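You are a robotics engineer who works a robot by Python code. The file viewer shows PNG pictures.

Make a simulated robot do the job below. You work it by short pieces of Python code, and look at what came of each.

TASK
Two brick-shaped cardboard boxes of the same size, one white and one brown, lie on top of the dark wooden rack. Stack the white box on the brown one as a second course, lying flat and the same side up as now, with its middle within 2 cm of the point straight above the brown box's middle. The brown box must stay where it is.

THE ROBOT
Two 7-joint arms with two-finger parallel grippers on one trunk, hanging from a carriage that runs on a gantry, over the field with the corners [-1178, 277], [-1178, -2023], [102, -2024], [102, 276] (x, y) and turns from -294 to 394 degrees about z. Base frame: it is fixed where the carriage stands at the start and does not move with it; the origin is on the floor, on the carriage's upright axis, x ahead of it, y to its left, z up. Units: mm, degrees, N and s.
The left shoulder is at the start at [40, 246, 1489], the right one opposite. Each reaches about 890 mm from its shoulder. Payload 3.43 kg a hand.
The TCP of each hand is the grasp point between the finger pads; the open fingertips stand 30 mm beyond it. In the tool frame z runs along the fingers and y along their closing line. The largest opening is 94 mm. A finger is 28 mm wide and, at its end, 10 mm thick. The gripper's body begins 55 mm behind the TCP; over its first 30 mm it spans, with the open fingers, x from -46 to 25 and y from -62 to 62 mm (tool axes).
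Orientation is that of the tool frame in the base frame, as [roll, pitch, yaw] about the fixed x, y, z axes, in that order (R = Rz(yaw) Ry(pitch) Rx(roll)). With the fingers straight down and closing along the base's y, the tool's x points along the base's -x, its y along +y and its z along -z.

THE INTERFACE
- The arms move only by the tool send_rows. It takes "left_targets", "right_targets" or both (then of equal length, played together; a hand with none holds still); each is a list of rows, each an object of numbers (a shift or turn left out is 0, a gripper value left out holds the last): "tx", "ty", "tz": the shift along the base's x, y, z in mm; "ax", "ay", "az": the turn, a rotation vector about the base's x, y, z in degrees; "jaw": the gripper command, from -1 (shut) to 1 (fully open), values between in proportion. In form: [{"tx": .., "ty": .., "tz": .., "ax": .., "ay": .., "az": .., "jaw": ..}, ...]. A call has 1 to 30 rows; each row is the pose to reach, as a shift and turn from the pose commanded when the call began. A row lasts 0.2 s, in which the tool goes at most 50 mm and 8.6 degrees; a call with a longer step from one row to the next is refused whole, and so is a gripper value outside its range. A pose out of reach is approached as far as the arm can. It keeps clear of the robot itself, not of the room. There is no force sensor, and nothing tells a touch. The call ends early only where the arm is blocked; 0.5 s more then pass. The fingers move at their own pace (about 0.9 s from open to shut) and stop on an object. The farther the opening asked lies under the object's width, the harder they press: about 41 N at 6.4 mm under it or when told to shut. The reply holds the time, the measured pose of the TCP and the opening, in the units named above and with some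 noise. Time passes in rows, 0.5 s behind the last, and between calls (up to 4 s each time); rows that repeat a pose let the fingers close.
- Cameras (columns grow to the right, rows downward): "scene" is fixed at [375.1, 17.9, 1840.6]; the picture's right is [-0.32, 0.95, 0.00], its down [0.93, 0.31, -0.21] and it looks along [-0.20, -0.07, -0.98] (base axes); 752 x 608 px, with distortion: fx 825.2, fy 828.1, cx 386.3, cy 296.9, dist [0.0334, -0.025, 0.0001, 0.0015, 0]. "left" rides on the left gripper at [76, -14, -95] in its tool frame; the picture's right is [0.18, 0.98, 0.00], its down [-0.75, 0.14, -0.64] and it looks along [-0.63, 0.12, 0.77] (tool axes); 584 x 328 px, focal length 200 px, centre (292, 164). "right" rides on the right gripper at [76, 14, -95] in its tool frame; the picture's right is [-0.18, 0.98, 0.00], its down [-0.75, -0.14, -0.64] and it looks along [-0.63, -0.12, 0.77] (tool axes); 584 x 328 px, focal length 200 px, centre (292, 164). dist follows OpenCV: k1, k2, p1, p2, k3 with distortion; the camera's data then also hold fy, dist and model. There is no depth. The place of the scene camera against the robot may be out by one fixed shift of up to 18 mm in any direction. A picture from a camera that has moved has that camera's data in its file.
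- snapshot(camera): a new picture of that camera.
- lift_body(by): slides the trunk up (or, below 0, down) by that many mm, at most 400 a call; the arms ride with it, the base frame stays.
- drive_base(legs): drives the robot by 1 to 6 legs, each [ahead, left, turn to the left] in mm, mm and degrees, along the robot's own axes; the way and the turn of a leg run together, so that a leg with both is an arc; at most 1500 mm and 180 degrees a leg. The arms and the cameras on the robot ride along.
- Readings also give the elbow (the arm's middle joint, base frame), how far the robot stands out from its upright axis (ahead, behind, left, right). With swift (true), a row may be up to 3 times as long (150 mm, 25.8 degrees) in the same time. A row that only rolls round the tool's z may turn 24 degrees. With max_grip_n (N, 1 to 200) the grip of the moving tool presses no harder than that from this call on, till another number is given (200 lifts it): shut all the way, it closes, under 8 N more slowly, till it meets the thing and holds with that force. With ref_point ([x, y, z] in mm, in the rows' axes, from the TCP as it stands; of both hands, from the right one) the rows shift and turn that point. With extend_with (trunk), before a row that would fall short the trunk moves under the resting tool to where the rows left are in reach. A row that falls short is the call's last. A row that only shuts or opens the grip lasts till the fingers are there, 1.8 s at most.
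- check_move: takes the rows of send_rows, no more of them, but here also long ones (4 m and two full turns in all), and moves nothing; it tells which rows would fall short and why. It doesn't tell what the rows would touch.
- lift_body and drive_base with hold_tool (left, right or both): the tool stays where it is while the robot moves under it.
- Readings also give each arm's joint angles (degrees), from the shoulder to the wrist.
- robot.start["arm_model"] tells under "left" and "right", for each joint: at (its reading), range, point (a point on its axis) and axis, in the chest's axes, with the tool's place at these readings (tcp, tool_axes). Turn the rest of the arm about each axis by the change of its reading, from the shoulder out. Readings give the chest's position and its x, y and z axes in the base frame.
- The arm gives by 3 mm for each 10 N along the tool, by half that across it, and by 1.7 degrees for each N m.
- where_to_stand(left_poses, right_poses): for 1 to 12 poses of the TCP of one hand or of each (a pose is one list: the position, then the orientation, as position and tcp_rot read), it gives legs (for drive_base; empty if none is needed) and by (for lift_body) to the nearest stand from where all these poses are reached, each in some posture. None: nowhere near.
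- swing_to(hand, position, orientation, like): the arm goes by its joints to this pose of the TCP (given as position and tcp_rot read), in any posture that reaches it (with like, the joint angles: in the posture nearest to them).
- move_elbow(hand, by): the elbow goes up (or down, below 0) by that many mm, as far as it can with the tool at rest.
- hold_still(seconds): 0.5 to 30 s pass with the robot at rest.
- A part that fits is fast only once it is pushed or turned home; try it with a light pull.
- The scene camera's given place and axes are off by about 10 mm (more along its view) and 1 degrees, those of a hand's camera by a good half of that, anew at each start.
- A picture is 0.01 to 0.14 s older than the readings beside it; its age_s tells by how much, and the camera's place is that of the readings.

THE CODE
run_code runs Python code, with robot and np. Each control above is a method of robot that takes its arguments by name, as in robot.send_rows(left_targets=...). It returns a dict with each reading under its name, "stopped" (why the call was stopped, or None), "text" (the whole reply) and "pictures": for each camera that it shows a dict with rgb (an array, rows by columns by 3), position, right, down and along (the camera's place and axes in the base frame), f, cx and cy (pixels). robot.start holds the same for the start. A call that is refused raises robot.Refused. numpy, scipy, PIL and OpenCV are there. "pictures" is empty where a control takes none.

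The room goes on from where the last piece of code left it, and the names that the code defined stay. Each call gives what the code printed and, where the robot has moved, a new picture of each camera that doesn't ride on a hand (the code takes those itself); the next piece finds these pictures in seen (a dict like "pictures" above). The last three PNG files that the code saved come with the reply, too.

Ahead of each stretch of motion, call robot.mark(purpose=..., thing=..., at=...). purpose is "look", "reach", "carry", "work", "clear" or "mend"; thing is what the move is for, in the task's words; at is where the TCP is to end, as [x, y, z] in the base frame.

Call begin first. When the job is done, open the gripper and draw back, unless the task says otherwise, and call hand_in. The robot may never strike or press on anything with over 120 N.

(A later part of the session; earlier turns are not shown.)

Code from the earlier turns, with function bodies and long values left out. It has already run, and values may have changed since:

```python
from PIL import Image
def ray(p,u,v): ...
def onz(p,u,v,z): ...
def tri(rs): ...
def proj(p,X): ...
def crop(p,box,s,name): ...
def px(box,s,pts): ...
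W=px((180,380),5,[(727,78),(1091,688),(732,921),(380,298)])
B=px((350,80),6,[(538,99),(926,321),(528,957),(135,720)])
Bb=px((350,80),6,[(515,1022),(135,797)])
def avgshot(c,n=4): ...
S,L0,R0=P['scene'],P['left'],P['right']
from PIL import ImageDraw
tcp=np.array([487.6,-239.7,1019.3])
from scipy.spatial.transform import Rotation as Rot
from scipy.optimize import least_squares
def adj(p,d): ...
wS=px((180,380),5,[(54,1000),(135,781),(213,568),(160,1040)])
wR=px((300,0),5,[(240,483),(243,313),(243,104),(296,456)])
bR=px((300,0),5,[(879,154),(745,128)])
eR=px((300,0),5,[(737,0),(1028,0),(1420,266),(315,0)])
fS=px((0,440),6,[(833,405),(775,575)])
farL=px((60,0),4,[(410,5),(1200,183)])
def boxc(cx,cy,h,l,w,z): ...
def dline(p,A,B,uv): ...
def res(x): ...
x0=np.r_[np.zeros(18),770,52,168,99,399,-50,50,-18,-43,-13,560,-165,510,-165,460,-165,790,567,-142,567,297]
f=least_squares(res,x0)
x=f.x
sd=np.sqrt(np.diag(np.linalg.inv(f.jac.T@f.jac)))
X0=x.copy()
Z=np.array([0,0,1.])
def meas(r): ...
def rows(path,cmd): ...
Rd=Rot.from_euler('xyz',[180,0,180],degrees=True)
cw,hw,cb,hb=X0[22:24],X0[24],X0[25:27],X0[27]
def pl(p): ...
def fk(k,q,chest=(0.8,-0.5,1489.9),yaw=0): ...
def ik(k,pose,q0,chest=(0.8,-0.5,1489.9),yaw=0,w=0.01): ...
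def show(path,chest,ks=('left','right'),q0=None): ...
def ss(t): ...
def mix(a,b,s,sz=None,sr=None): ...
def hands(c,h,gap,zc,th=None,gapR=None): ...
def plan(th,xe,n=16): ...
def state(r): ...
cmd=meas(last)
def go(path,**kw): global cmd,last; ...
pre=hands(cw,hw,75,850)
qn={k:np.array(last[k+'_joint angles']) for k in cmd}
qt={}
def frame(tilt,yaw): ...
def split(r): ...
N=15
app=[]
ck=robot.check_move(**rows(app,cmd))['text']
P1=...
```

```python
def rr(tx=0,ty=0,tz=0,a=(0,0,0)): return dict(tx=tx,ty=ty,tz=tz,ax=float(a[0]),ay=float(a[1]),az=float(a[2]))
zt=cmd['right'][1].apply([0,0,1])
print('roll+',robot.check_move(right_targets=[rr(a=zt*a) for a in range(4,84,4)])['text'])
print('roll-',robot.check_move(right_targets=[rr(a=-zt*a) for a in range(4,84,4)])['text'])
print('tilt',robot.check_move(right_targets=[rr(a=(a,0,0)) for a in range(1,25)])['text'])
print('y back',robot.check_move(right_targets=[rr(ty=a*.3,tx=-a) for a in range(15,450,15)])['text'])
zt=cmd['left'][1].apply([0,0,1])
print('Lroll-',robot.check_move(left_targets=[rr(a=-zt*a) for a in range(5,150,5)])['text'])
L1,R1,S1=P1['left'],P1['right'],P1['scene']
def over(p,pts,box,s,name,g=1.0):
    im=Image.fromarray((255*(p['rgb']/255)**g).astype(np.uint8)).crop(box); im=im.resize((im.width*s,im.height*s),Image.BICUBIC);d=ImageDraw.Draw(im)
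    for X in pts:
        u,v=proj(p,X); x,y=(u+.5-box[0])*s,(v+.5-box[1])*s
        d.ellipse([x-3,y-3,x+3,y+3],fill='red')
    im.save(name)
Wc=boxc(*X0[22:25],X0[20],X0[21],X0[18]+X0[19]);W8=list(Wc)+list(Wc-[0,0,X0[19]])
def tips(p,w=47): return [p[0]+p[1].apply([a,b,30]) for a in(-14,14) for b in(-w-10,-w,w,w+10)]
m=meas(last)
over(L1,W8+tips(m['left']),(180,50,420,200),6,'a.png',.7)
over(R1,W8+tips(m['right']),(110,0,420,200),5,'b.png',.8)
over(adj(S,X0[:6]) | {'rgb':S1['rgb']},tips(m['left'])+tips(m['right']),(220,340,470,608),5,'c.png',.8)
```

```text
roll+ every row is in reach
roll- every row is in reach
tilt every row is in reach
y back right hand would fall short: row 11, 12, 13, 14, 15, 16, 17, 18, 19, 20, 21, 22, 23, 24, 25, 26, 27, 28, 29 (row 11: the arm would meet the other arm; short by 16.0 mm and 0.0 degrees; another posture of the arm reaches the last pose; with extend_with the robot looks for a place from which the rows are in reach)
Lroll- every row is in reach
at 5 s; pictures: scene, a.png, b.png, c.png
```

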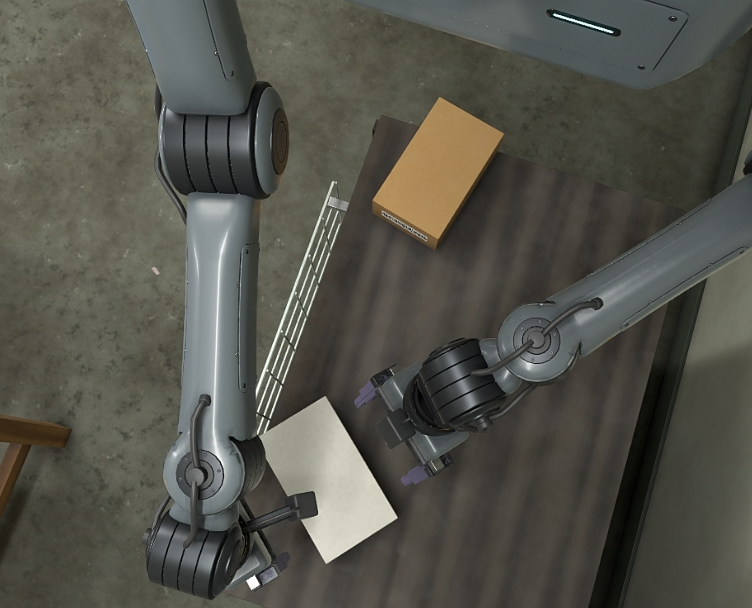

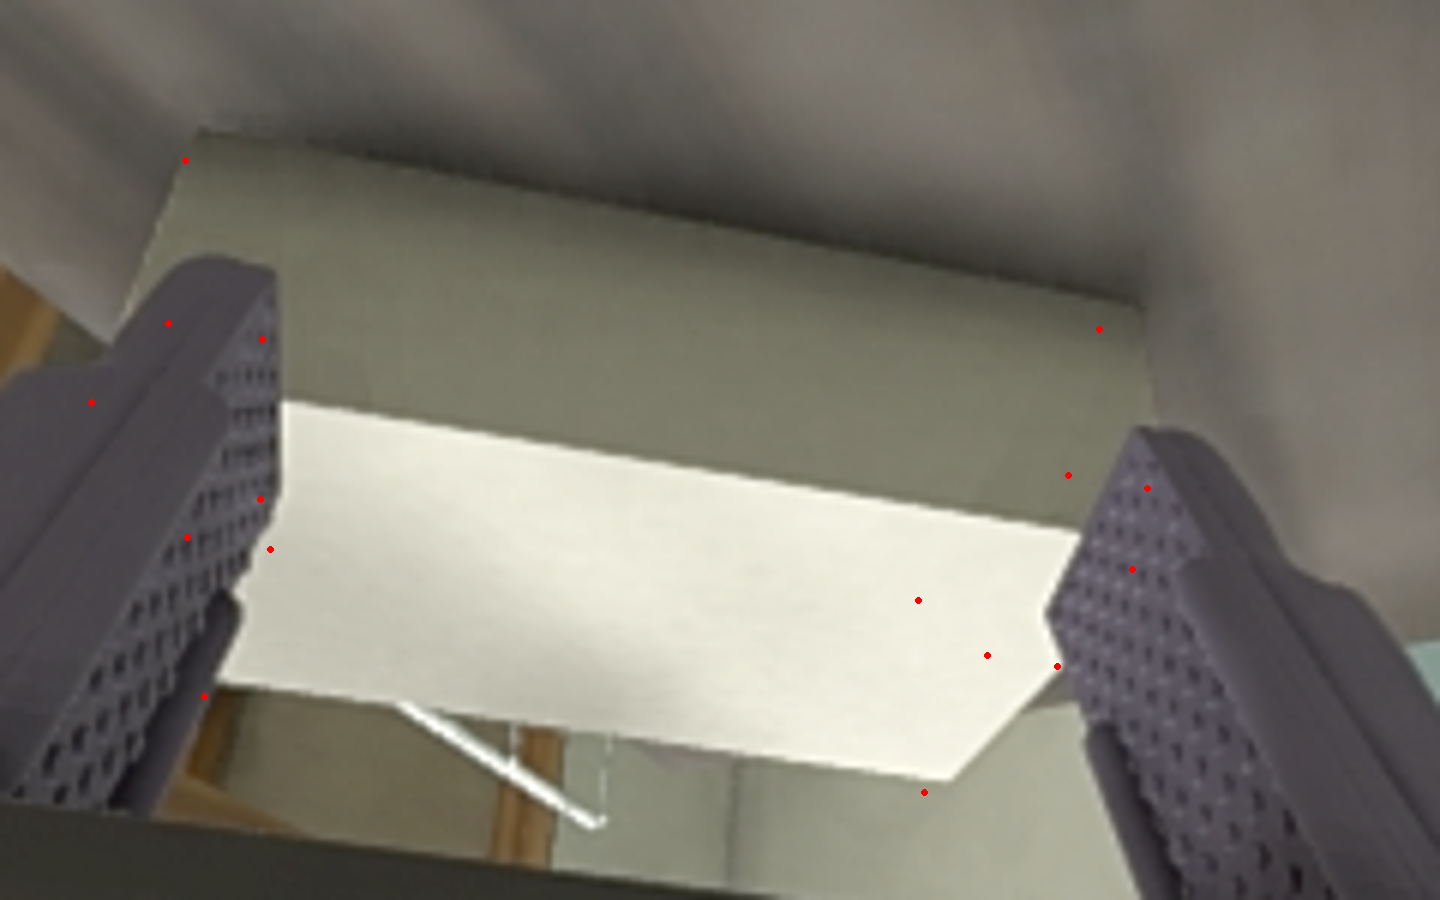

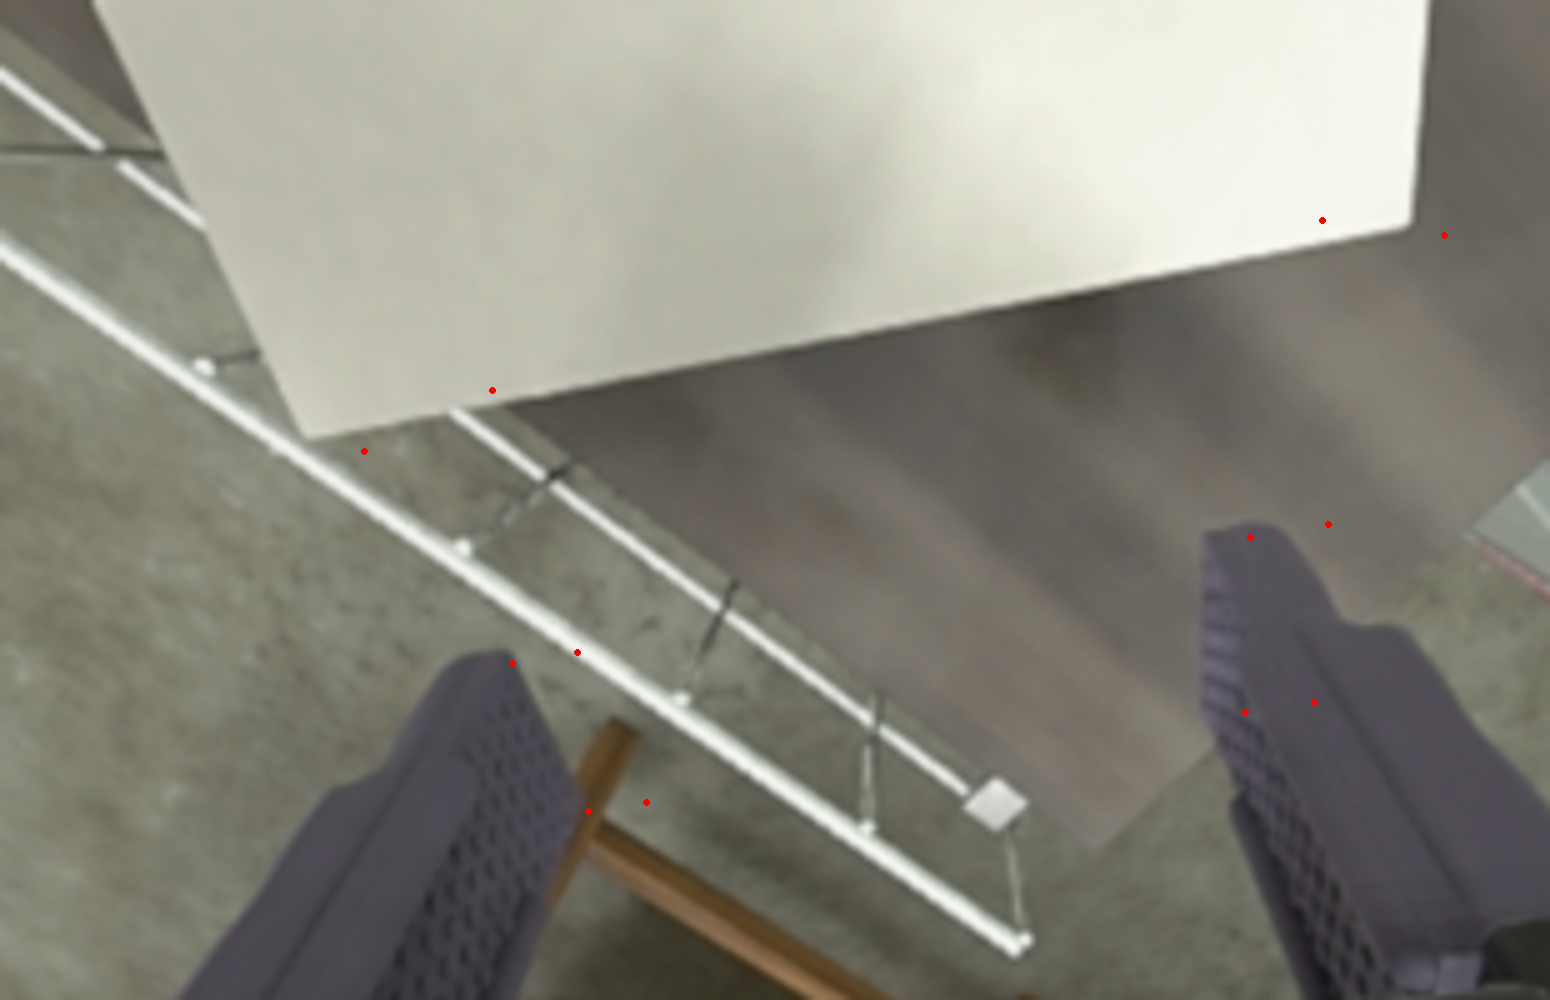

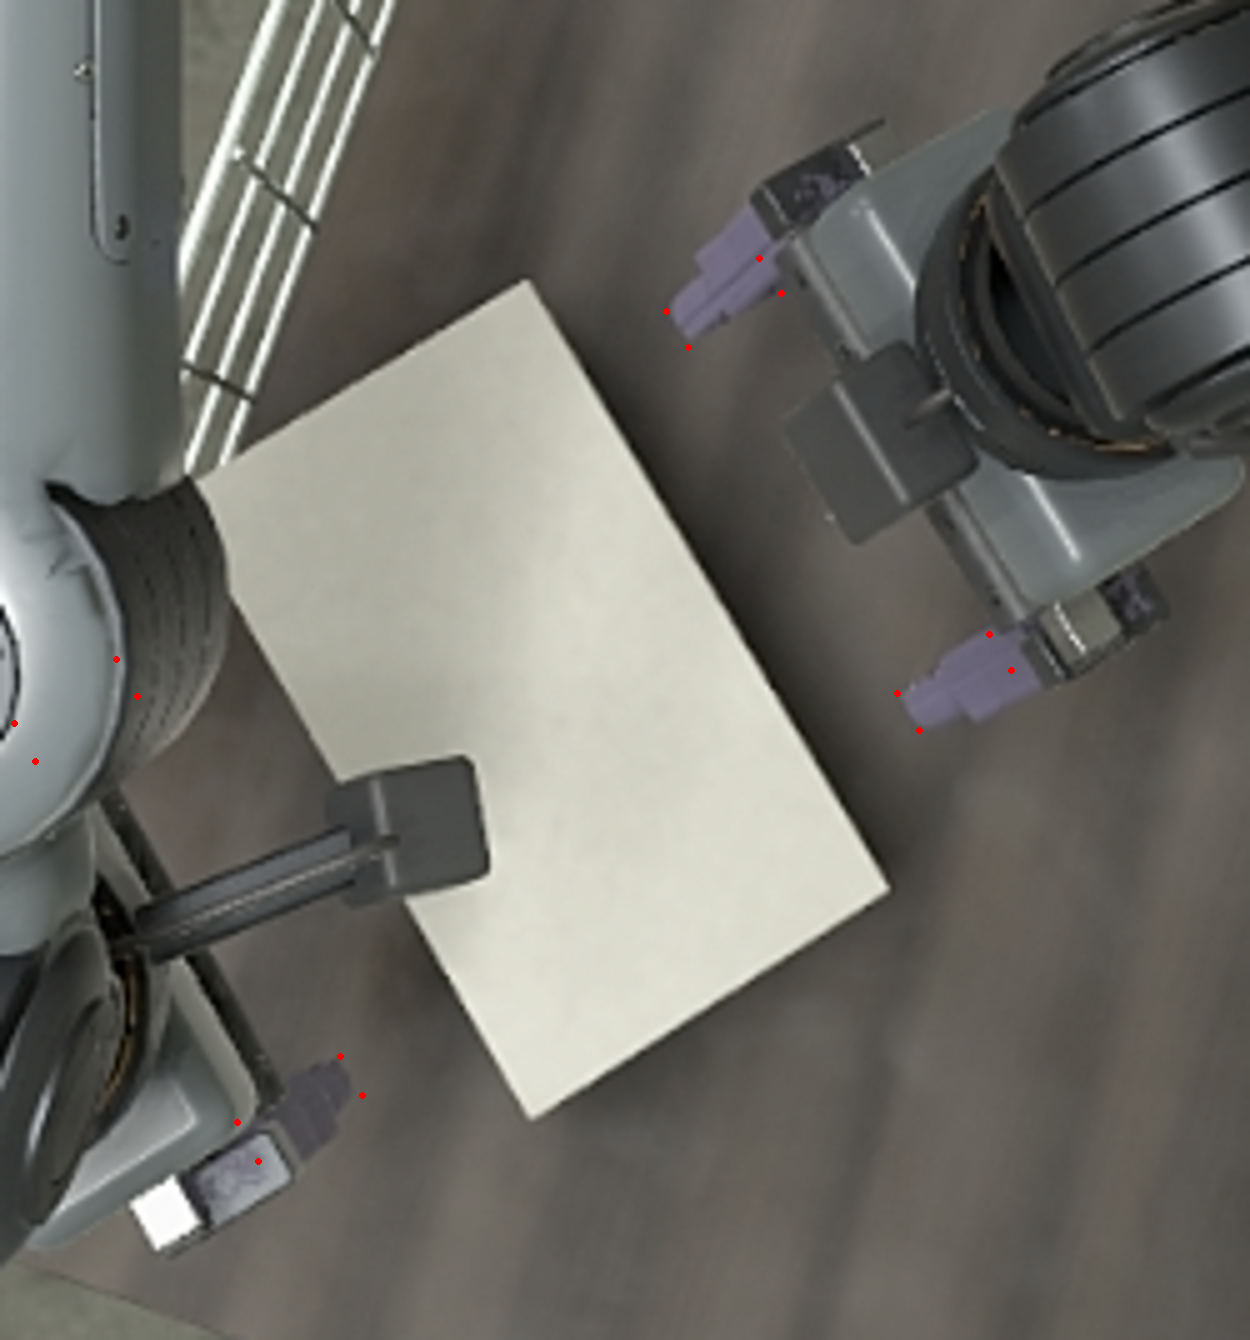

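```python
def adjh(p,d):
    """mount error given in the camera's own axes"""
    A=np.array([p['right'],p['down'],p['along']]).T
    return adj(p,np.r_[A@d[:3],A@d[3:6]])
def toolof(p,k):
    # tool pose from a hand picture's nominal camera data
    s=1 if k=='left' else -1
    Ct=np.array([[0.1831*s,0.9831,0],[-0.7539,0.1405*s,-0.6418],[-0.6309,0.1175*s,0.7669]])
    r,_=Rot.align_vectors(np.array([p['right'],p['down'],p['along']]),Ct)
    return p['position']-r.apply(CT[k]),r
ms=[meas(robot.snapshot(camera='left')) for _ in range(8)]
m1={k:(np.mean([a[k][0] for a in ms],0),Rot.concatenate([a[k][1] for a in ms]).mean()) for k in cmd}
CT={k:m1[k][1].inv().apply(P1[k]['position']-m1[k][0]) for k in cmd};print(CT,m1['left'][0],m1['right'][0])
lp=px((180,50),6,[(200,128),(1143,303),(285,401),(1078,533),(951,780),(222,682),(1060,672),(125,315)])
lf=px((180,50),6,[(276,270),(282,497),(1138,427),(1045,612)])
rp=px((110,0),5,[(306,439),(1411,225),(95,0),(1429,0)])
rf=px((110,0),5,[(510,651),(580,790),(1203,533),(1203,712)])
rw=px((110,0),5,[(1026,941),(868,828),(682,699),(1098,850)])
sf=px((220,340),5,[(680,326),(910,711)])
def res2(x):
    s=adj(S,x[0:6]);r=adjh(R0,x[6:12]);l=adjh(L0,x[12:18]);r1=adjh(R1,x[6:12]);l1=adjh(L1,x[12:18])
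    z0,H,Ln,Wd=x[18:22];Hv=np.array([0,0,H])
    Wc=boxc(*x[22:25],Ln,Wd,z0+H);Bc=boxc(*x[25:28],Ln,Wd,z0+H)
    o=[x[0:3]/11,x[3:6]/0.7,x[6:9]/4,x[9:12]/0.5,x[12:15]/4,x[15:18]/0.5,[(x[39]-13)/1.5,(x[40]-30)/1]]
    for i in range(4): o.append((proj(s,Wc[i])-W[i])/.4)
    for i,j in enumerate([3,0,1,2]): o.append((proj(s,Bc[j])-B[i])/.4)
    o.append((proj(s,Bc[1]-Hv)-Bb[0])/.7);o.append((proj(s,Bc[2]-Hv)-Bb[1])/.7)
    o.append((proj(r,Wc[2])-bR[0])/.7);o.append((proj(r,Wc[2]-Hv)-bR[1])/.9)
    o.append([dline(r,Wc[2],Wc[3],eR[0])/.7,dline(r,Wc[2],Wc[1],eR[1])/.7])
    for i in range(3):
        X=np.r_[x[28+2*i:30+2*i],x[34]]
        o.append((proj(s,X)-wS[i])/.6);o.append((proj(r,X)-wR[i])/.8);o.append((proj(r1,X)-rw[i])/.8)
    K=np.r_[x[35:37],z0];K2=np.r_[x[37:39],z0]
    o.append((proj(s,K)-wS[3])/1);o.append((proj(r,K)-wR[3])/1);o.append((proj(r1,K)-rw[3])/1)
    o.append([dline(r,K,K2,eR[2])/.9,dline(l,K,K2,farL[0])/.9]);o.append((proj(l,K2)-farL[1])/.9)
    for dx,f in zip((-14,14),fS): o.append((proj(s,tcp+[dx,57,-28])-f)/3)
    o+= [(proj(l1,Wc[0]-Hv)-lp[0])/.7,(proj(l1,Wc[1]-Hv)-lp[1])/.7,(proj(l1,Wc[2])-lp[4])/.7,
         np.array([dline(l1,Wc[0],Wc[1],lp[2]),dline(l1,Wc[0],Wc[1],lp[3]),dline(l1,Wc[3],Wc[2],lp[5]),dline(l1,Wc[1],Wc[2],lp[6]),dline(l1,Wc[0],Wc[0]-Hv,lp[7])])/.7]
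    o+= [(proj(r1,Wc[3])-rp[0])/.7,(proj(r1,Wc[2])-rp[1])/.7,[dline(r1,Wc[3],Wc[0],rp[2])/.7,dline(r1,Wc[2],Wc[1],rp[3])/.7]]
    for k,c,F in(('left',l1,lf),('right',r1,rf)):
        for (a,b),f in zip(((1,-47),(-1,-47),(1,47),(-1,47)),F): o.append((proj(c,m1[k][0]+m1[k][1].apply([a*x[39],b,x[40]]))-f)/1.2)
    for b,f in zip((-52,52),sf): o.append((proj(s,m1['left'][0]+m1['left'][1].apply([-x[39],b,x[40]]))-f)/1.2)
    return np.concatenate([np.ravel(a) for a in o])
x0=np.r_[X0,13,30];x0[6:18]=0
f=least_squares(res2,x0);x=f.x
sd=np.sqrt(np.diag(np.linalg.inv(f.jac.T@f.jac)))
print(f.cost);print(x[:18]);print(x[18:28],sd[18:28]);print(x[28:]);print(f.fun)
X1=x.copy()
```

```text
Traceback (most recent call last):
  File "code14", line 12, in <module>
    ms=[meas(robot.snapshot(camera='left')) for _ in range(8)]
        ~~~~^^^^^^^^^^^^^^^^^^^^^^^^^^^^^^^
  File "code6", line 12, in meas
    def meas(r): return {k:(np.array(r[k+'_position'],float),Rot.from_euler('xyz',r[k+'_tcp_rot'],degrees=True)) for k in('left','right')}
                                     ~^^^^^^^^^^^^^^^
KeyError: 'left_position'
at 5 s; pictures: none, as the robot has not moved
```

```python
m1=meas(last)
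CT={k:m1[k][1].inv().apply(P1[k]['position']-m1[k][0]) for k in cmd};print(CT)
lp=px((180,50),6,[(200,128),(1143,303),(285,401),(1078,533),(951,780),(222,682),(1060,672),(125,315)])
lf=px((180,50),6,[(276,270),(282,497),(1138,427),(1045,612)])
rp=px((110,0),5,[(306,439),(1411,225),(95,0),(1429,0)])
rf=px((110,0),5,[(510,651),(580,790),(1203,533),(1203,712)])
rw=px((110,0),5,[(1026,941),(868,828),(682,699),(1098,850)])
sf=px((220,340),5,[(680,326),(910,711)])
def res2(x):
    s=adj(S,x[0:6]);r=adjh(R0,x[6:12]);l=adjh(L0,x[12:18]);r1=adjh(R1,x[6:12]);l1=adjh(L1,x[12:18])
    z0,H,Ln,Wd=x[18:22];Hv=np.array([0,0,H])
    Wc=boxc(*x[22:25],Ln,Wd,z0+H);Bc=boxc(*x[25:28],Ln,Wd,z0+H)
    o=[x[0:3]/11,x[3:6]/0.7,x[6:9]/4,x[9:12]/0.5,x[12:15]/4,x[15:18]/0.5,[(x[39]-13)/1.5,(x[40]-30)/1]]
    for i in range(4): o.append((proj(s,Wc[i])-W[i])/.4)
    for i,j in enumerate([3,0,1,2]): o.append((proj(s,Bc[j])-B[i])/.4)
    o.append((proj(s,Bc[1]-Hv)-Bb[0])/.7);o.append((proj(s,Bc[2]-Hv)-Bb[1])/.7)
    o.append((proj(r,Wc[2])-bR[0])/.7);o.append((proj(r,Wc[2]-Hv)-bR[1])/.9)
    o.append([dline(r,Wc[2],Wc[3],eR[0])/.7,dline(r,Wc[2],Wc[1],eR[1])/.7])
    for i in range(3):
        X=np.r_[x[28+2*i:30+2*i],x[34]]
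        o.append((proj(s,X)-wS[i])/.6);o.append((proj(r,X)-wR[i])/.8);o.append((proj(r1,X)-rw[i])/.8)
    K=np.r_[x[35:37],z0];K2=np.r_[x[37:39],z0]
    o.append((proj(s,K)-wS[3])/1);o.append((proj(r,K)-wR[3])/1);o.append((proj(r1,K)-rw[3])/1)
    o.append([dline(r,K,K2,eR[2])/.9,dline(l,K,K2,farL[0])/.9]);o.append((proj(l,K2)-farL[1])/.9)
    for dx,f in zip((-14,14),fS): o.append((proj(s,tcp+[dx,57,-28])-f)/3)
    o+= [(proj(l1,Wc[0]-Hv)-lp[0])/.7,(proj(l1,Wc[1]-Hv)-lp[1])/.7,(proj(l1,Wc[2])-lp[4])/.7,
         np.array([dline(l1,Wc[0],Wc[1],lp[2]),dline(l1,Wc[0],Wc[1],lp[3]),dline(l1,Wc[3],Wc[2],lp[5]),dline(l1,Wc[1],Wc[2],lp[6]),dline(l1,Wc[0],Wc[0]-Hv,lp[7])])/.7]
    o+= [(proj(r1,Wc[3])-rp[0])/.7,(proj(r1,Wc[2])-rp[1])/.7,[dline(r1,Wc[3],Wc[0],rp[2])/.7,dline(r1,Wc[2],Wc[1],rp[3])/.7]]
    for k,c,F in(('left',l1,lf),('right',r1,rf)):
        for (a,b),f in zip(((1,-47),(-1,-47),(1,47),(-1,47)),F): o.append((proj(c,m1[k][0]+m1[k][1].apply([a*x[39],b,x[40]]))-f)/1.2)
    for b,f in zip((-52,52),sf): o.append((proj(s,m1['left'][0]+m1['left'][1].apply([-x[39],b,x[40]]))-f)/1.2)
    return np.concatenate([np.ravel(a) for a in o])
x0=np.r_[X0,13,30];x0[6:18]=0
f=least_squares(res2,x0);x=f.x
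sd=np.sqrt(np.diag(np.linalg.inv(f.jac.T@f.jac)))
print(f.cost);print(x[:18]);print(x[18:28],sd[18:28]);print(x[28:]);print(f.fun)
X1=x.copy()
```

```text
{'left': array([ 76.7, -12.8, -95.7]), 'right': array([ 76.6,  13.8, -95.1])}
18.39533975130773
[-6.9 10.7 -9.   0.7 -0.1 -0.   5.8  0.   3.3 -0.2  0.8 -0.3 -4.5  4.5  8.5 -0.1  0.  -0.2]
[758.4  54.6 169.   99.3 393.2 -28.4  50.2 -27.  -20.3 -13.2] [1.1 0.7 0.6 0.4 0.4 0.5 0.2 1.5 1.7 0.2]
[ 558.9 -146.   505.4 -145.6  452.1 -145.7  775.7  562.2 -120.9  561.2  323.3   13.5   29.6]
[-0.6  1.  -0.8  1.  -0.1 -0.1  1.4  0.   0.8 -0.4  1.6 -0.6 -1.1  1.1  2.1 -0.2  0.  -0.3  0.3 -0.4  0.7  1.2 -0.1  0.5  0.3 -0.6 -1.8 -0.8 -0.1
 -0.1  0.   0.4  0.6 -0.7 -0.3  0.1 -0.8  0.2  0.2  0.3  0.1 -0.4  0.5  0.1  0.3 -0.   0.1  0.1 -0.3 -0.4  0.1  0.2  0.5  0.1 -0.4 -0.1 -0.1  0.3
  0.4 -0.1 -0.2 -0.1  0.1  0.4  0.1 -0.3  0.7  0.7 -0.5  0.2 -0.2 -0.1  0.  -0.2  0.2  0.2 -0.3  0.2 -0.1 -0.5 -0.3  0.2  0.6  0.4  0.1  0.5 -0.
 -0.1 -0.2  0.1 -0.1 -0.  -0.3  0.2 -0.1  0.2  0.5  0.2  0.1 -0.6 -0.1 -0.4  0.6  0.6 -0.8  1.2  1.1 -0.4  0.2 -0.7 -0.7  0.5 -0.7  0.6 -0.5]
at 5 s; pictures: none, as the robot has not moved
```

```python
z0,H,Ln,Wd=X1[18:22];cw,hw,cb,hb=X1[22:24],X1[24],X1[25:27],X1[27]
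cmd=meas(last);qn={k:np.array(last[k+'_joint angles']) for k in cmd}
zc=z0+28
def carry(xe,ye,n=20,g=44.6,lift=72):
    p=[]
    for t in np.linspace(1/n,1,n):
        s=ss((t-.08)/.92)
        p.append(hands(cw+(np.array([xe,ye])-cw)*s,hw+(hb-hw)*s,g,zc+lift*ss(t/.7)))
    return p
down=[hands(cw,hw,66,820),hands(cw,hw,58,zc),hands(cw,hw,44.6,zc)]
def sim(path,q0,k,chest=(0.8,-.5,1489.6),step=1):
    q=q0.copy();out=[]
    for i,p in enumerate(path):
        q,e=ik(k,p[k],q,chest);out.append(q)
        if i%step==0 or i==len(path)-1: print(k,i,p[k][0].round(0),q.round(0),round(e,1),'elbow',fk(k,q,chest)[2][3].round(0))
    return out
for xe in(250,-27):
    print(xe)
    for k in cmd: sim(down+carry(xe,cb[1]),qn[k],k,step=2)
    print(robot.check_move(**rows(down+carry(xe,cb[1]),cmd))['text'])
```

```text
250
left 0 [324.  29. 843.] [ -8.  12. -40.  87.  -4. -51.   7.] 0.0 elbow [  17.  297. 1154.]
left 2 [340.  16. 809.] [ -4.   8. -41.  76.  -4. -46.   6.] 0.0 elbow [  42.  273. 1150.]
left 4 [340.  16. 813.] [ -4.   8. -41.  77.  -4. -46.   6.] 0.0 elbow [  41.  274. 1151.]
left 6 [336.  19. 823.] [ -5.  10. -41.  80.  -7. -48.   5.] 0.0 elbow [  36.  283. 1152.]
left 8 [327.  25. 837.] [ -6.  12. -39.  85. -13. -50.   4.] 0.0 elbow [  31.  298. 1154.]
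left 10 [316.  32. 853.] [ -7.  15. -37.  89. -22. -51.   3.] 0.0 elbow [  27.  313. 1156.]
left 12 [304.  39. 867.] [ -6.  17. -35.  92. -33. -52.   3.] 0.0 elbow [  29.  326. 1159.]
left 14 [293.  44. 877.] [ -5.  18. -34.  93. -44. -52.   2.] 0.0 elbow [  36.  335. 1161.]
left 16 [283.  46. 881.] [ -3.  19. -35.  93. -52. -51.   0.] 0.0 elbow [  47.  340. 1163.]
left 18 [274.  47. 881.] [ -2.  20. -36.  92. -57. -50.  -2.] 0.0 elbow [  57.  342. 1164.]
left 20 [268.  47. 881.] [ -0.  20. -37.  91. -60. -49.  -4.] 0.0 elbow [  65.  342. 1164.]
left 22 [266.  47. 881.] [  0.  20. -37.  91. -61. -49.  -5.] 0.0 elbow [  68.  342. 1164.]
right 0 [457. -82. 848.] [ 14. -11. -10.  57.  10. -77.  44.] 0.0 elbow [ 151. -177. 1175.]
right 2 [441. -68. 814.] [ 15. -12. -10.  49.   9. -70.  45.] 0.0 elbow [ 154. -170. 1178.]
right 4 [441. -68. 818.] [ 14. -12. -11.  51.  10. -71.  45.] 0.0 elbow [ 151. -170. 1177.]
right 6 [432. -70. 829.] [ 11. -12. -11.  57.  12. -73.  46.] 0.0 elbow [ 133. -172. 1171.]
right 8 [413. -74. 843.] [  6. -11. -13.  66.  15. -76.  48.] 0.0 elbow [ 103. -173. 1163.]
right 10 [387. -79. 858.] [ -1. -11. -14.  75.  21. -79.  52.] 0.0 elbow [  67. -176. 1158.]
right 12 [355. -82. 872.] [ -7. -10. -17.  84.  27. -80.  56.] 0.0 elbow [  30. -180. 1156.]
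right 14 [321. -84. 882.] [-13.  -9. -19.  92.  34. -80.  61.] 0.0 elbow [  -7. -183. 1159.]
right 16 [289. -84. 886.] [-19.  -9. -21.  97.  39. -77.  66.] 0.0 elbow [ -39. -181. 1165.]
right 18 [261. -83. 886.] [-24. -11. -21. 100.  43. -74.  69.] 0.0 elbow [ -65. -173. 1175.]
right 20 [243. -82. 886.] [-27. -12. -21. 101.  44. -71.  71.] 0.0 elbow [ -83. -164. 1184.]
right 22 [236. -81. 886.] [-29. -13. -21. 102.  45. -69.  72.] 0.0 elbow [ -90. -160. 1188.]
every row is in reach
-27
left 0 [324.  29. 843.] [ -8.  12. -40.  87.  -4. -51.   7.] 0.0 elbow [  17.  297. 1154.]
left 2 [340.  16. 809.] [ -4.   8. -41.  76.  -4. -46.   6.] 0.0 elbow [  42.  273. 1150.]
left 4 [340.  16. 813.] [ -4.   8. -41.  77.  -4. -46.   6.] 0.0 elbow [  40.  274. 1151.]
left 6 [323.  19. 823.] [ -6.  11. -42.  82.  -5. -48.   5.] 0.0 elbow [  28.  288. 1152.]
left 8 [287.  25. 837.] [-10.  15. -43.  89.  -8. -49.   4.] 0.0 elbow [   6.  313. 1158.]
left 10 [239.  32. 853.] [-14.  21. -45.  97. -11. -50.   2.] 0.0 elbow [ -17.  344. 1169.]
left 12 [184.  39. 867.] [-18.  26. -48. 103. -13. -50.  -2.] 0.0 elbow [ -35.  376. 1184.]
left 14 [128.  44. 877.] [-20.  32. -53. 108. -12. -49.  -7.] 0.0 elbow [ -46.  402. 1200.]
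left 16 [ 75.  46. 881.] [-22.  35. -58. 110. -10. -49. -14.] 0.0 elbow [ -53.  420. 1213.]
left 18 [ 31.  47. 881.] [-23.  37. -63. 110.  -7. -48. -21.] 0.0 elbow [ -57.  428. 1219.]
left 20 [  0.  47. 881.] [-23.  38. -67. 110.  -5. -48. -27.] 0.0 elbow [ -60.  431. 1222.]
left 22 [-11.  47. 881.] [-23.  38. -68. 110.  -4. -48. -29.] 0.0 elbow [ -61.  431. 1223.]
right 0 [457. -82. 848.] [ 14. -11. -10.  57.  10. -77.  44.] 0.0 elbow [ 151. -177. 1175.]
right 2 [441. -68. 814.] [ 15. -12. -10.  49.   9. -70.  45.] 0.0 elbow [ 154. -170. 1178.]
right 4 [440. -68. 818.] [ 14. -12. -11.  51.  10. -71.  45.] 0.0 elbow [ 151. -170. 1177.]
right 6 [419. -70. 829.] [  8. -11. -12.  60.  12. -74.  46.] 0.0 elbow [ 119. -173. 1167.]
right 8 [373. -74. 843.] [ -1. -10. -15.  74.  17. -77.  48.] 0.0 elbow [  63. -180. 1157.]
right 10 [309. -79. 858.] [-13.  -8. -19.  88.  23. -79.  52.] 0.0 elbow [  -5. -192. 1157.]
right 12 [234. -82. 872.] [-25.  -5. -24.  99.  31. -76.  57.] 0.0 elbow [ -77. -205. 1173.]
right 14 [155. -84. 882.] [-39.  -5. -25. 108.  35. -69.  62.] 0.0 elbow [-147. -205. 1209.]
right 16 [ 81. -84. 886.] [-52.  -8. -23. 112.  31. -58.  69.] 0.0 elbow [-206. -190. 1263.]
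right 18 [ 18. -83. 886.] [-63.  -9. -21. 112.  25. -48.  78.] 0.0 elbow [-241. -181. 1311.]
right 20 [-25. -82. 886.] [-66.  -3. -26. 111.  24. -43.  92.] 0.0 elbow [-256. -218. 1326.]
right 22 [-41. -81. 886.] [-66.   2. -29. 111.  26. -41.  98.] 0.0 elbow [-258. -241. 1327.]
every row is in reach
at 5 s; pictures: scene
```

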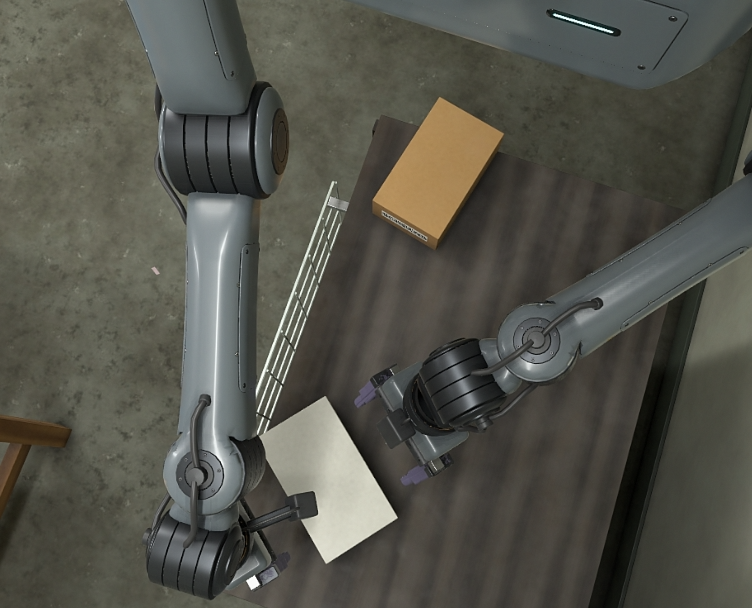

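```python
xe=190
base=down+carry(xe,cb[1],n=10)
for k in cmd: o=sim(down+carry(xe,cb[1]),qn[k],k,step=3)
# more tilt of the right hand at the end pose
ext=[hands([xe,cb[1]],hb,44.6,zc+72,(22,7+a)) for a in range(1,16)]
print(robot.check_move(**rows(base+ext,cmd))['text']);sim(ext,o[-1],'right',step=2)
# hands nearer
ext=[hands([xe,cb[1]],hb,44.6-a,zc+72) for a in range(2,32,2)]
print(robot.check_move(**rows(base+ext,cmd))['text'])
ext=[hands(cw,hw,44.6-a,zc) for a in range(2,32,2)]
print(robot.check_move(**rows(down+ext,cmd))['text'])
for dy in(-50,50,90): print(dy,robot.check_move(**rows(down+carry(xe,cb[1]+dy),cmd))['text'])
```

```text
left 0 [324.  29. 843.] [ -8.  12. -40.  87.  -4. -51.   7.] 0.0 elbow [  17.  297. 1154.]
left 3 [340.  16. 810.] [ -4.   8. -41.  76.  -4. -46.   6.] 0.0 elbow [  42.  273. 1150.]
left 6 [333.  19. 823.] [ -5.  10. -41.  81.  -6. -48.   5.] 0.0 elbow [  34.  284. 1152.]
left 9 [310.  28. 845.] [ -8.  14. -40.  88. -16. -50.   4.] 0.0 elbow [  21.  311. 1156.]
left 12 [278.  39. 867.] [ -9.  19. -38.  95. -30. -51.   2.] 0.0 elbow [  12.  337. 1163.]
left 15 [247.  45. 880.] [ -9.  22. -38.  99. -43. -51.   0.] 0.0 elbow [  15.  355. 1169.]
left 18 [221.  47. 881.] [ -8.  24. -40.  99. -50. -50.  -3.] 0.0 elbow [  23.  364. 1171.]
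left 21 [207.  47. 881.] [ -6.  24. -41.  99. -54. -50.  -6.] 0.0 elbow [  28.  366. 1172.]
left 22 [206.  47. 881.] [ -6.  24. -42.  99. -54. -50.  -6.] 0.0 elbow [  29.  366. 1172.]
right 0 [457. -82. 848.] [ 14. -11. -10.  57.  10. -77.  44.] 0.0 elbow [ 151. -177. 1175.]
right 3 [441. -68. 816.] [ 15. -12. -11.  49.   9. -70.  45.] 0.0 elbow [ 154. -170. 1178.]
right 6 [429. -70. 829.] [ 10. -12. -12.  57.  12. -74.  46.] 0.0 elbow [ 130. -172. 1170.]
right 9 [388. -76. 850.] [  0. -11. -14.  73.  18. -78.  50.] 0.0 elbow [  73. -176. 1158.]
right 12 [329. -82. 872.] [-11.  -9. -18.  88.  28. -80.  57.] 0.0 elbow [   5. -185. 1157.]
right 15 [264. -85. 885.] [-22.  -8. -22.  99.  38. -77.  64.] 0.0 elbow [ -59. -190. 1169.]
right 18 [209. -83. 886.] [-32. -10. -22. 105.  42. -70.  69.] 0.0 elbow [-112. -174. 1194.]
right 21 [178. -81. 886.] [-38. -13. -21. 107.  41. -64.  73.] 0.0 elbow [-140. -157. 1215.]
right 22 [176. -81. 886.] [-39. -14. -21. 107.  41. -64.  73.] 0.0 elbow [-142. -156. 1217.]
every row is in reach
right 0 [176. -81. 886.] [-40. -15. -19. 108.  38. -64.  73.] 0.0 elbow [-145. -150. 1221.]
right 2 [176. -82. 886.] [-41. -18. -15. 108.  31. -64.  74.] 0.0 elbow [-149. -137. 1229.]
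right 4 [175. -83. 885.] [-43. -21. -11. 109.  24. -64.  75.] 0.0 elbow [-150. -122. 1237.]
right 6 [175. -84. 884.] [-43. -23.  -7. 109.  17. -64.  77.] 0.0 elbow [-150. -111. 1243.]
right 8 [175. -85. 883.] [-44. -23.  -4. 110.   7. -64.  83.] 0.0 elbow [-152. -112. 1243.]
right 10 [175. -86. 883.] [-44. -23.  -1. 110.  -3. -64.  90.] 0.0 elbow [-152. -114. 1243.]
right 12 [175. -87. 882.] [-43. -23.   3. 109. -12. -64.  96.] 0.0 elbow [-151. -116. 1241.]
right 14 [174. -87. 881.] [-43. -23.   6. 109. -21. -64. 102.] 0.0 elbow [-149. -117. 1238.]
every row is in reach
every row is in reach
-50 every row is in reach
50 every row is in reach
90 every row is in reach
at 5 s; pictures: scene
```

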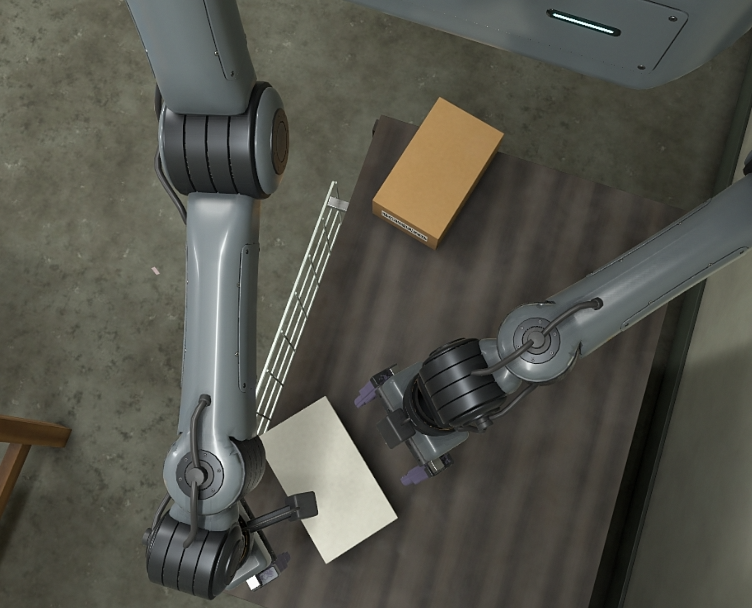

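```python
G=44.6
path=[];N=12
for i in range(1,N+1):
    t=i/N
    sz=ss(t/.7)
    g=75+(59-75)*ss(t/.7)+(G-59)*ss((t-.5)/.5)
    tgt=hands(cw,hw,g,850+(zc-850)*sz);ref=hands(cw,hw,75,850)
    path.append({k:(tgt[k][0]+(cmd[k][0]-ref[k][0])*(1-ss(t/.5)),mix(cmd[k],tgt[k],ss(t/.5))[1]) for k in cmd})
    print(round(g,1),round(850+(zc-850)*sz,1),end=' | ')
ck=robot.check_move(**rows(path,cmd))['text'];print(ck)
if ck.startswith('every'):
    robot.mark(purpose='reach',thing='white box',at=[float(v) for v in path[-1]['right'][0]])
    r=go(path)
    m=meas(r);a=np.radians(hw);n=np.array([-np.sin(a),np.cos(a),0])
    for k,s in(('left',1),('right',-1)):
        T=m[k][0]+m[k][1].apply([-14*s,0,30]);print(k,'tip offset',(T-np.r_[cw,0])@n,'z',T[2])
    P2={c:avgshot(c) for c in('scene','left','right')}
    for c in('left','right'): crop(P2[c],(0,0,584,328),3,c+'2.png')
```

```text
74.4 847.5 | 72.7 840.9 | 70.3 831.5 | 67.6 820.5 | 64.7 809.2 | 62.2 799.0 | 59.1 791.1 | 55.4 786.8 | 51.8 786.4 | 48.3 786.4 | 45.7 786.4 | 44.6 786.4 | every row is in reach
t: 8.4
left_position: [336.6, 20.0, 808.3]
left_tcp_rot: [179.9, 21.3, 139.9]
left_gripper_width: 93.9
left_joint angles: [-4.1, 8.5, -41.2, 76.8, -4.0, -46.9, 5.9]
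left_elbow: [39.1, 274.0, 1148.2]
right_position: [442.2, -71.3, 818.1]
right_tcp_rot: [179.7, -6.2, 139.9]
right_gripper_width: 94.2
right_joint angles: [13.9, -10.2, -12.4, 51.5, 4.1, -70.8, 51.0]
right_elbow: [149.9, -181.3, 1175.0]
left joints allow a turn about the tool's z of: [290.0, -60.0]
right joints allow a turn about the tool's z of: [0.0, -360.0]
trunk travel left (down, up): [-722.0, 59.0]
robot x, y, heading: [3.9, -2.6, 0.0]
stands out: [505.0, 94.0, 355.0, 313.0]
chest position: [0.3, -0.1, 1487.6]
chest axes: [[1.0, 0.0, 0.0], [0.0, 1.0, 0.0], [0.0, 0.0, 1.0]]
stopped None
left cmd [340.3  15.7 809. ] err [-3.7  4.3 -0.7] rot err [ 0.5  0.5 -0.2]
right cmd [440.9 -68.2 814.5] err [ 1.3 -3.1  3.6] rot err [-0.3 -0.8 -0.3]
left tip offset 50.50628360880738 z 785.434822970451
right tip offset -47.97019878320663 z 789.7878708879779
at 8 s; pictures: scene, left2.png, right2.png
```

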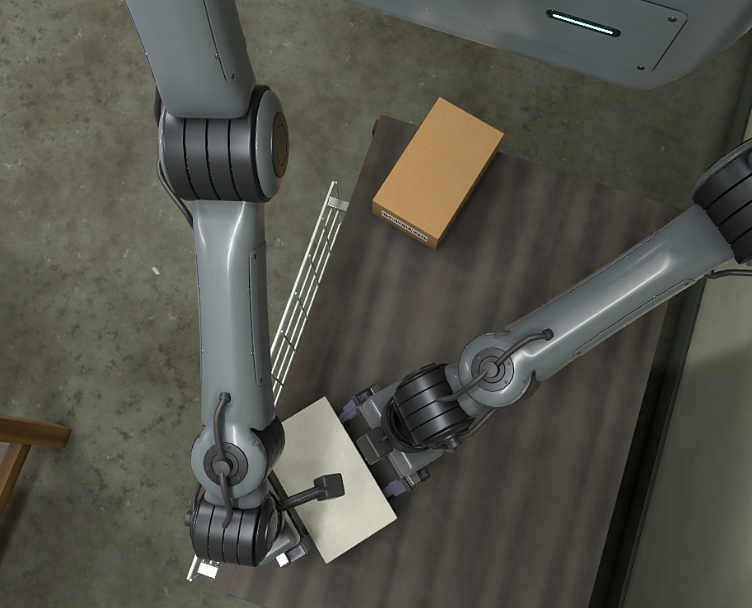

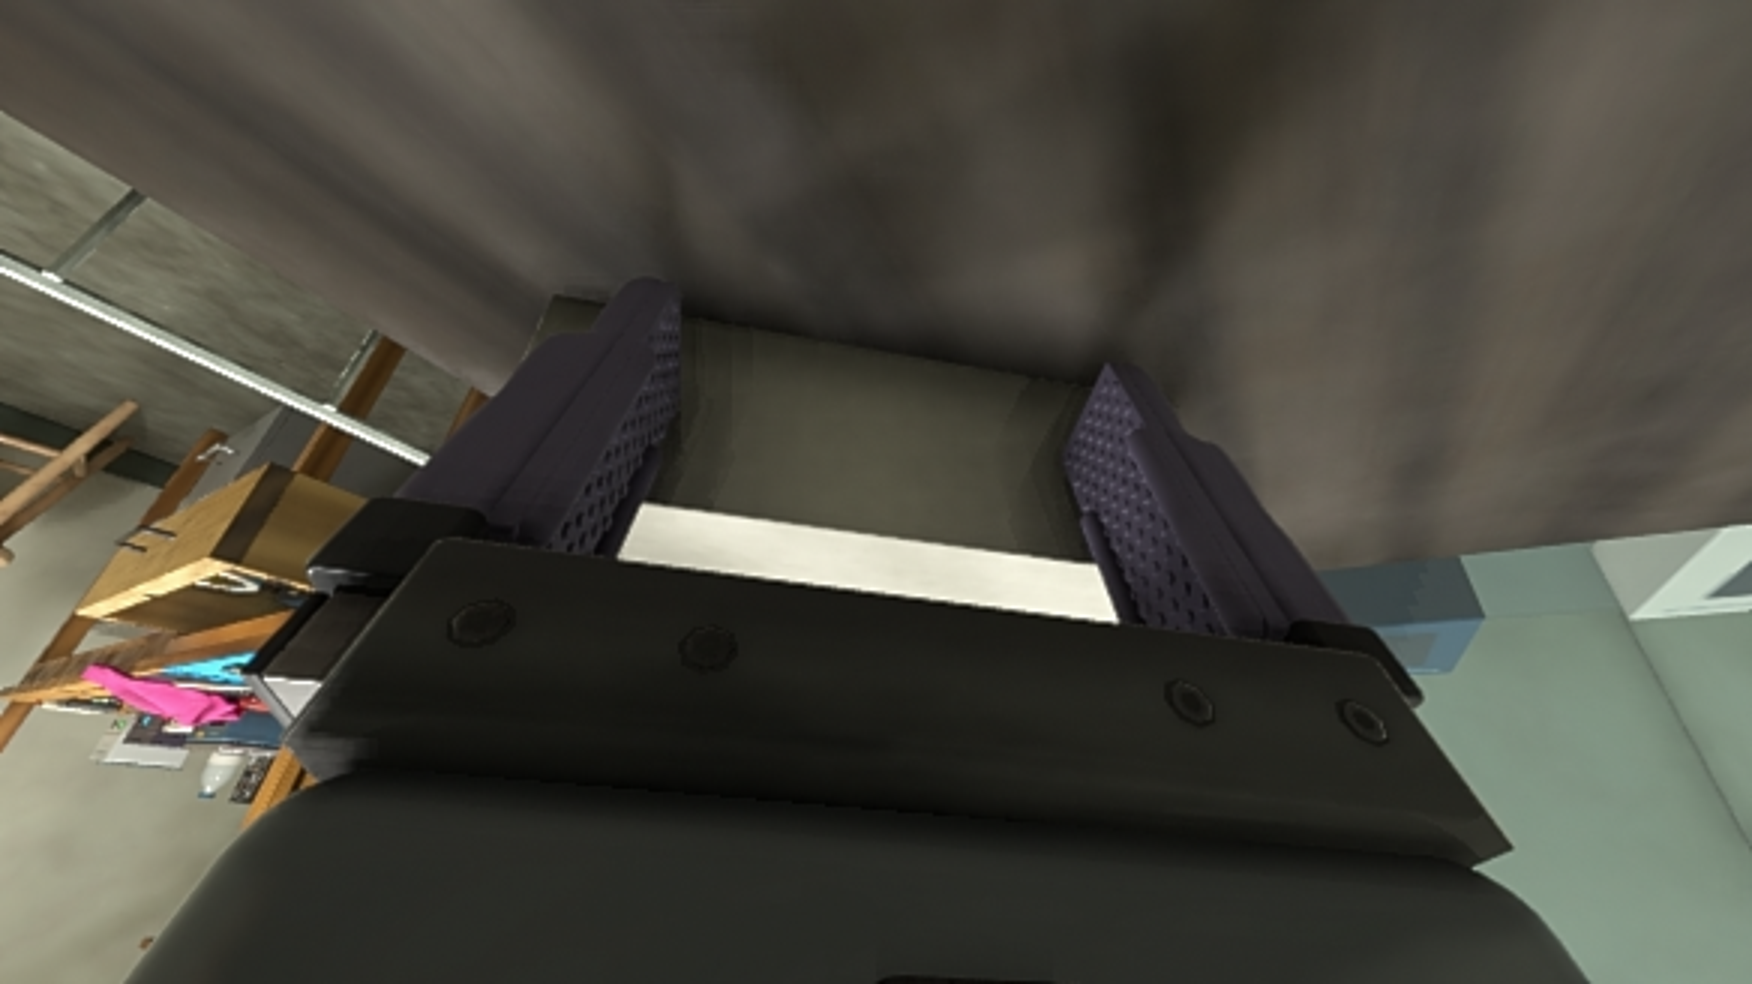

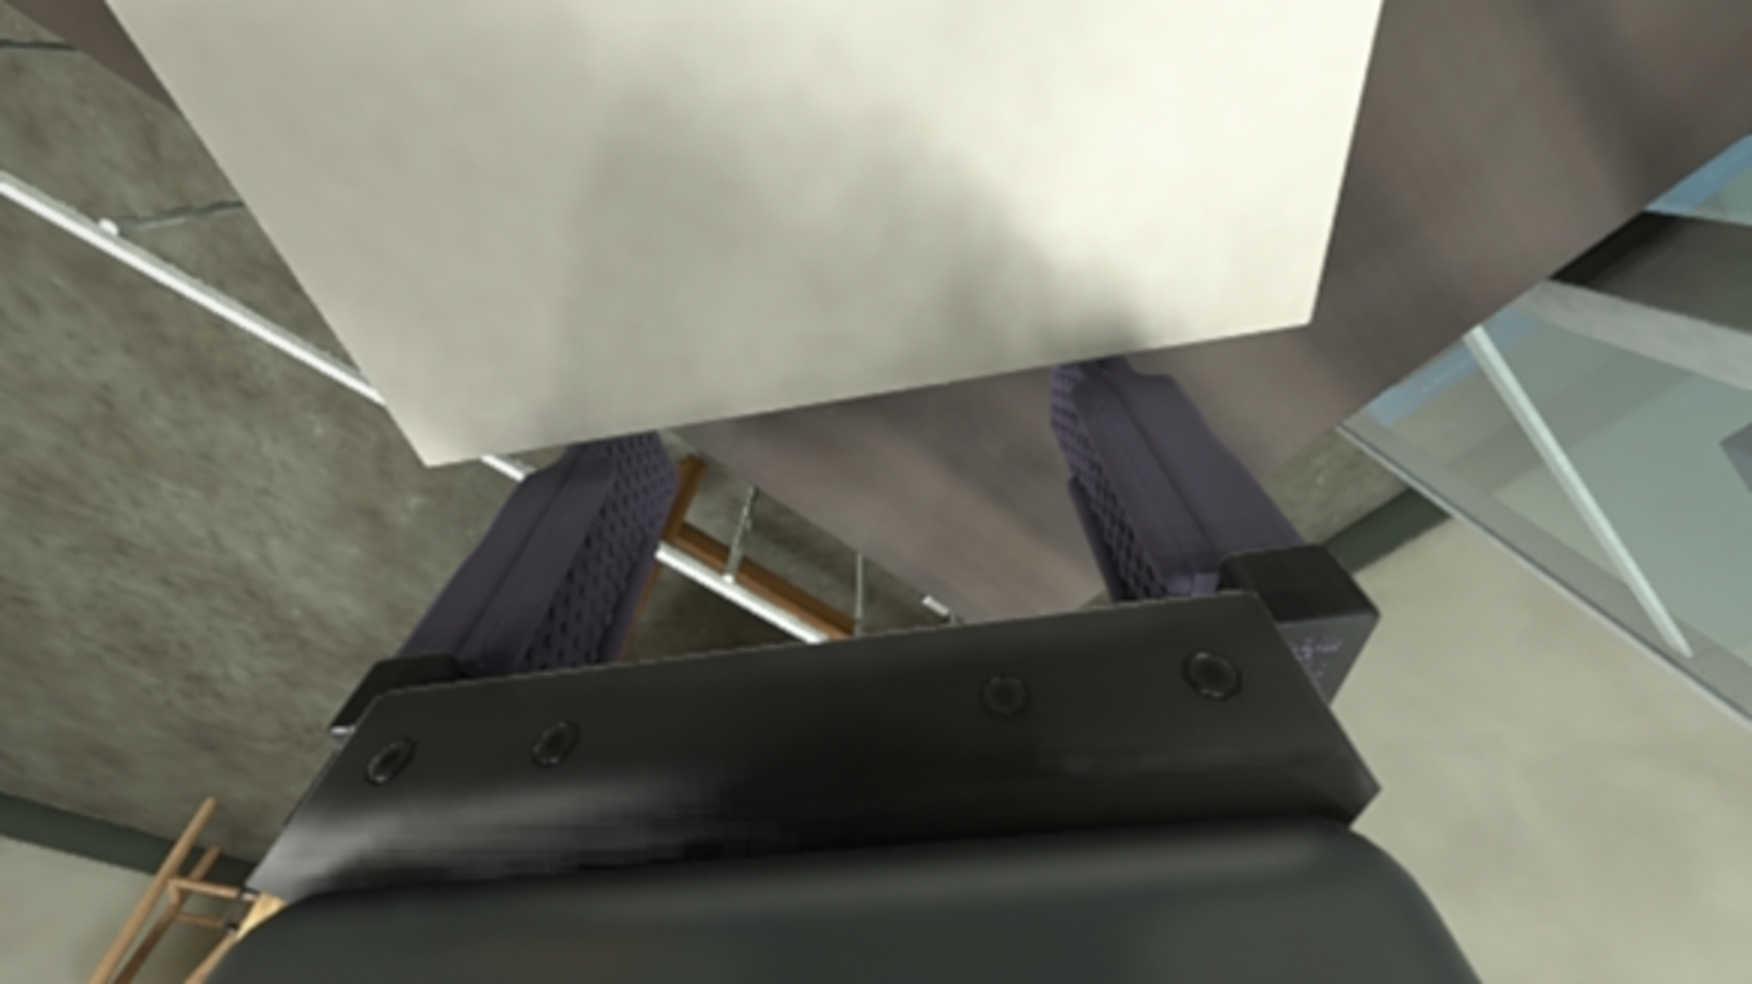

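```python
G2=43.0;LIFT=75;xe=190.
path=[];N=22
for i in range(1,N+1):
    t=i/N;s=ss((t-.14)/.86)
    path.append(hands(cw+(np.array([xe,cb[1]])-cw)*s,hw+(hb-hw)*s,G+(G2-G)*ss(t/.09),zc+LIFT*ss((t-.04)/.7)))
ck=robot.check_move(**rows(path,cmd))['text'];print(ck)
def tipinfo(r):
    m=meas(r);T={k:m[k][0]+m[k][1].apply([-14*s,0,30]) for k,s in(('left',1),('right',-1))}
    d=T['left']-T['right'];print('tips',T,'mid',(T['left']+T['right'])/2,'dist',np.linalg.norm(d[:2]).round(1),'heading',(np.degrees(np.arctan2(d[1],d[0]))-90).round(1))
if ck.startswith('every'):
    robot.mark(purpose='carry',thing='white box',at=[float(v) for v in hands(cb,hb,G2,zc+H)['right'][0]])
    r=go(path);tipinfo(r)
    P3={c:avgshot(c) for c in('scene','left','right')}
    for c in('left','right'): crop(P3[c],(0,0,584,328),3,c+'3.png')
```

```text
every row is in reach
t: 13.3
left_position: [206.8, 46.0, 886.8]
left_tcp_rot: [180.0, 21.9, 77.0]
left_gripper_width: 93.9
left_joint angles: [-6.9, 23.5, -40.1, 99.7, -56.1, -51.3, -4.9]
left_elbow: [25.9, 364.0, 1167.9]
right_position: [173.7, -80.6, 890.2]
right_tcp_rot: [179.7, -7.1, 76.7]
right_gripper_width: 94.2
right_joint angles: [-37.7, -5.2, -26.3, 108.8, 37.3, -67.1, 85.7]
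right_elbow: [-148.1, -202.8, 1205.7]
left joints allow a turn about the tool's z of: [230.0, -140.0]
right joints allow a turn about the tool's z of: [0.0, -360.0]
trunk travel left (down, up): [-722.0, 59.0]
robot x, y, heading: [3.9, -2.6, 0.0]
stands out: [278.0, 219.0, 443.0, 308.0]
chest position: [-0.8, 0.7, 1488.9]
chest axes: [[1.0, 0.0, 0.0], [0.0, 1.0, 0.0], [0.0, 0.0, 1.0]]
stopped None
left cmd [205.3  45.2 884. ] err [1.5 0.8 2.8] rot err [ 0.1 -0.   0.2]
right cmd [176.2 -79.2 889.5] err [-2.5 -1.4  0.7] rot err [ 0.  -0.3 -0.2]
tips {'left': array([201.4,  22.4, 864.2]), 'right': array([177.9, -63.5, 862.2])} mid [189.6 -20.5 863.2] dist 89.1 heading -15.3
at 13 s; pictures: scene, left3.png, right3.png
```

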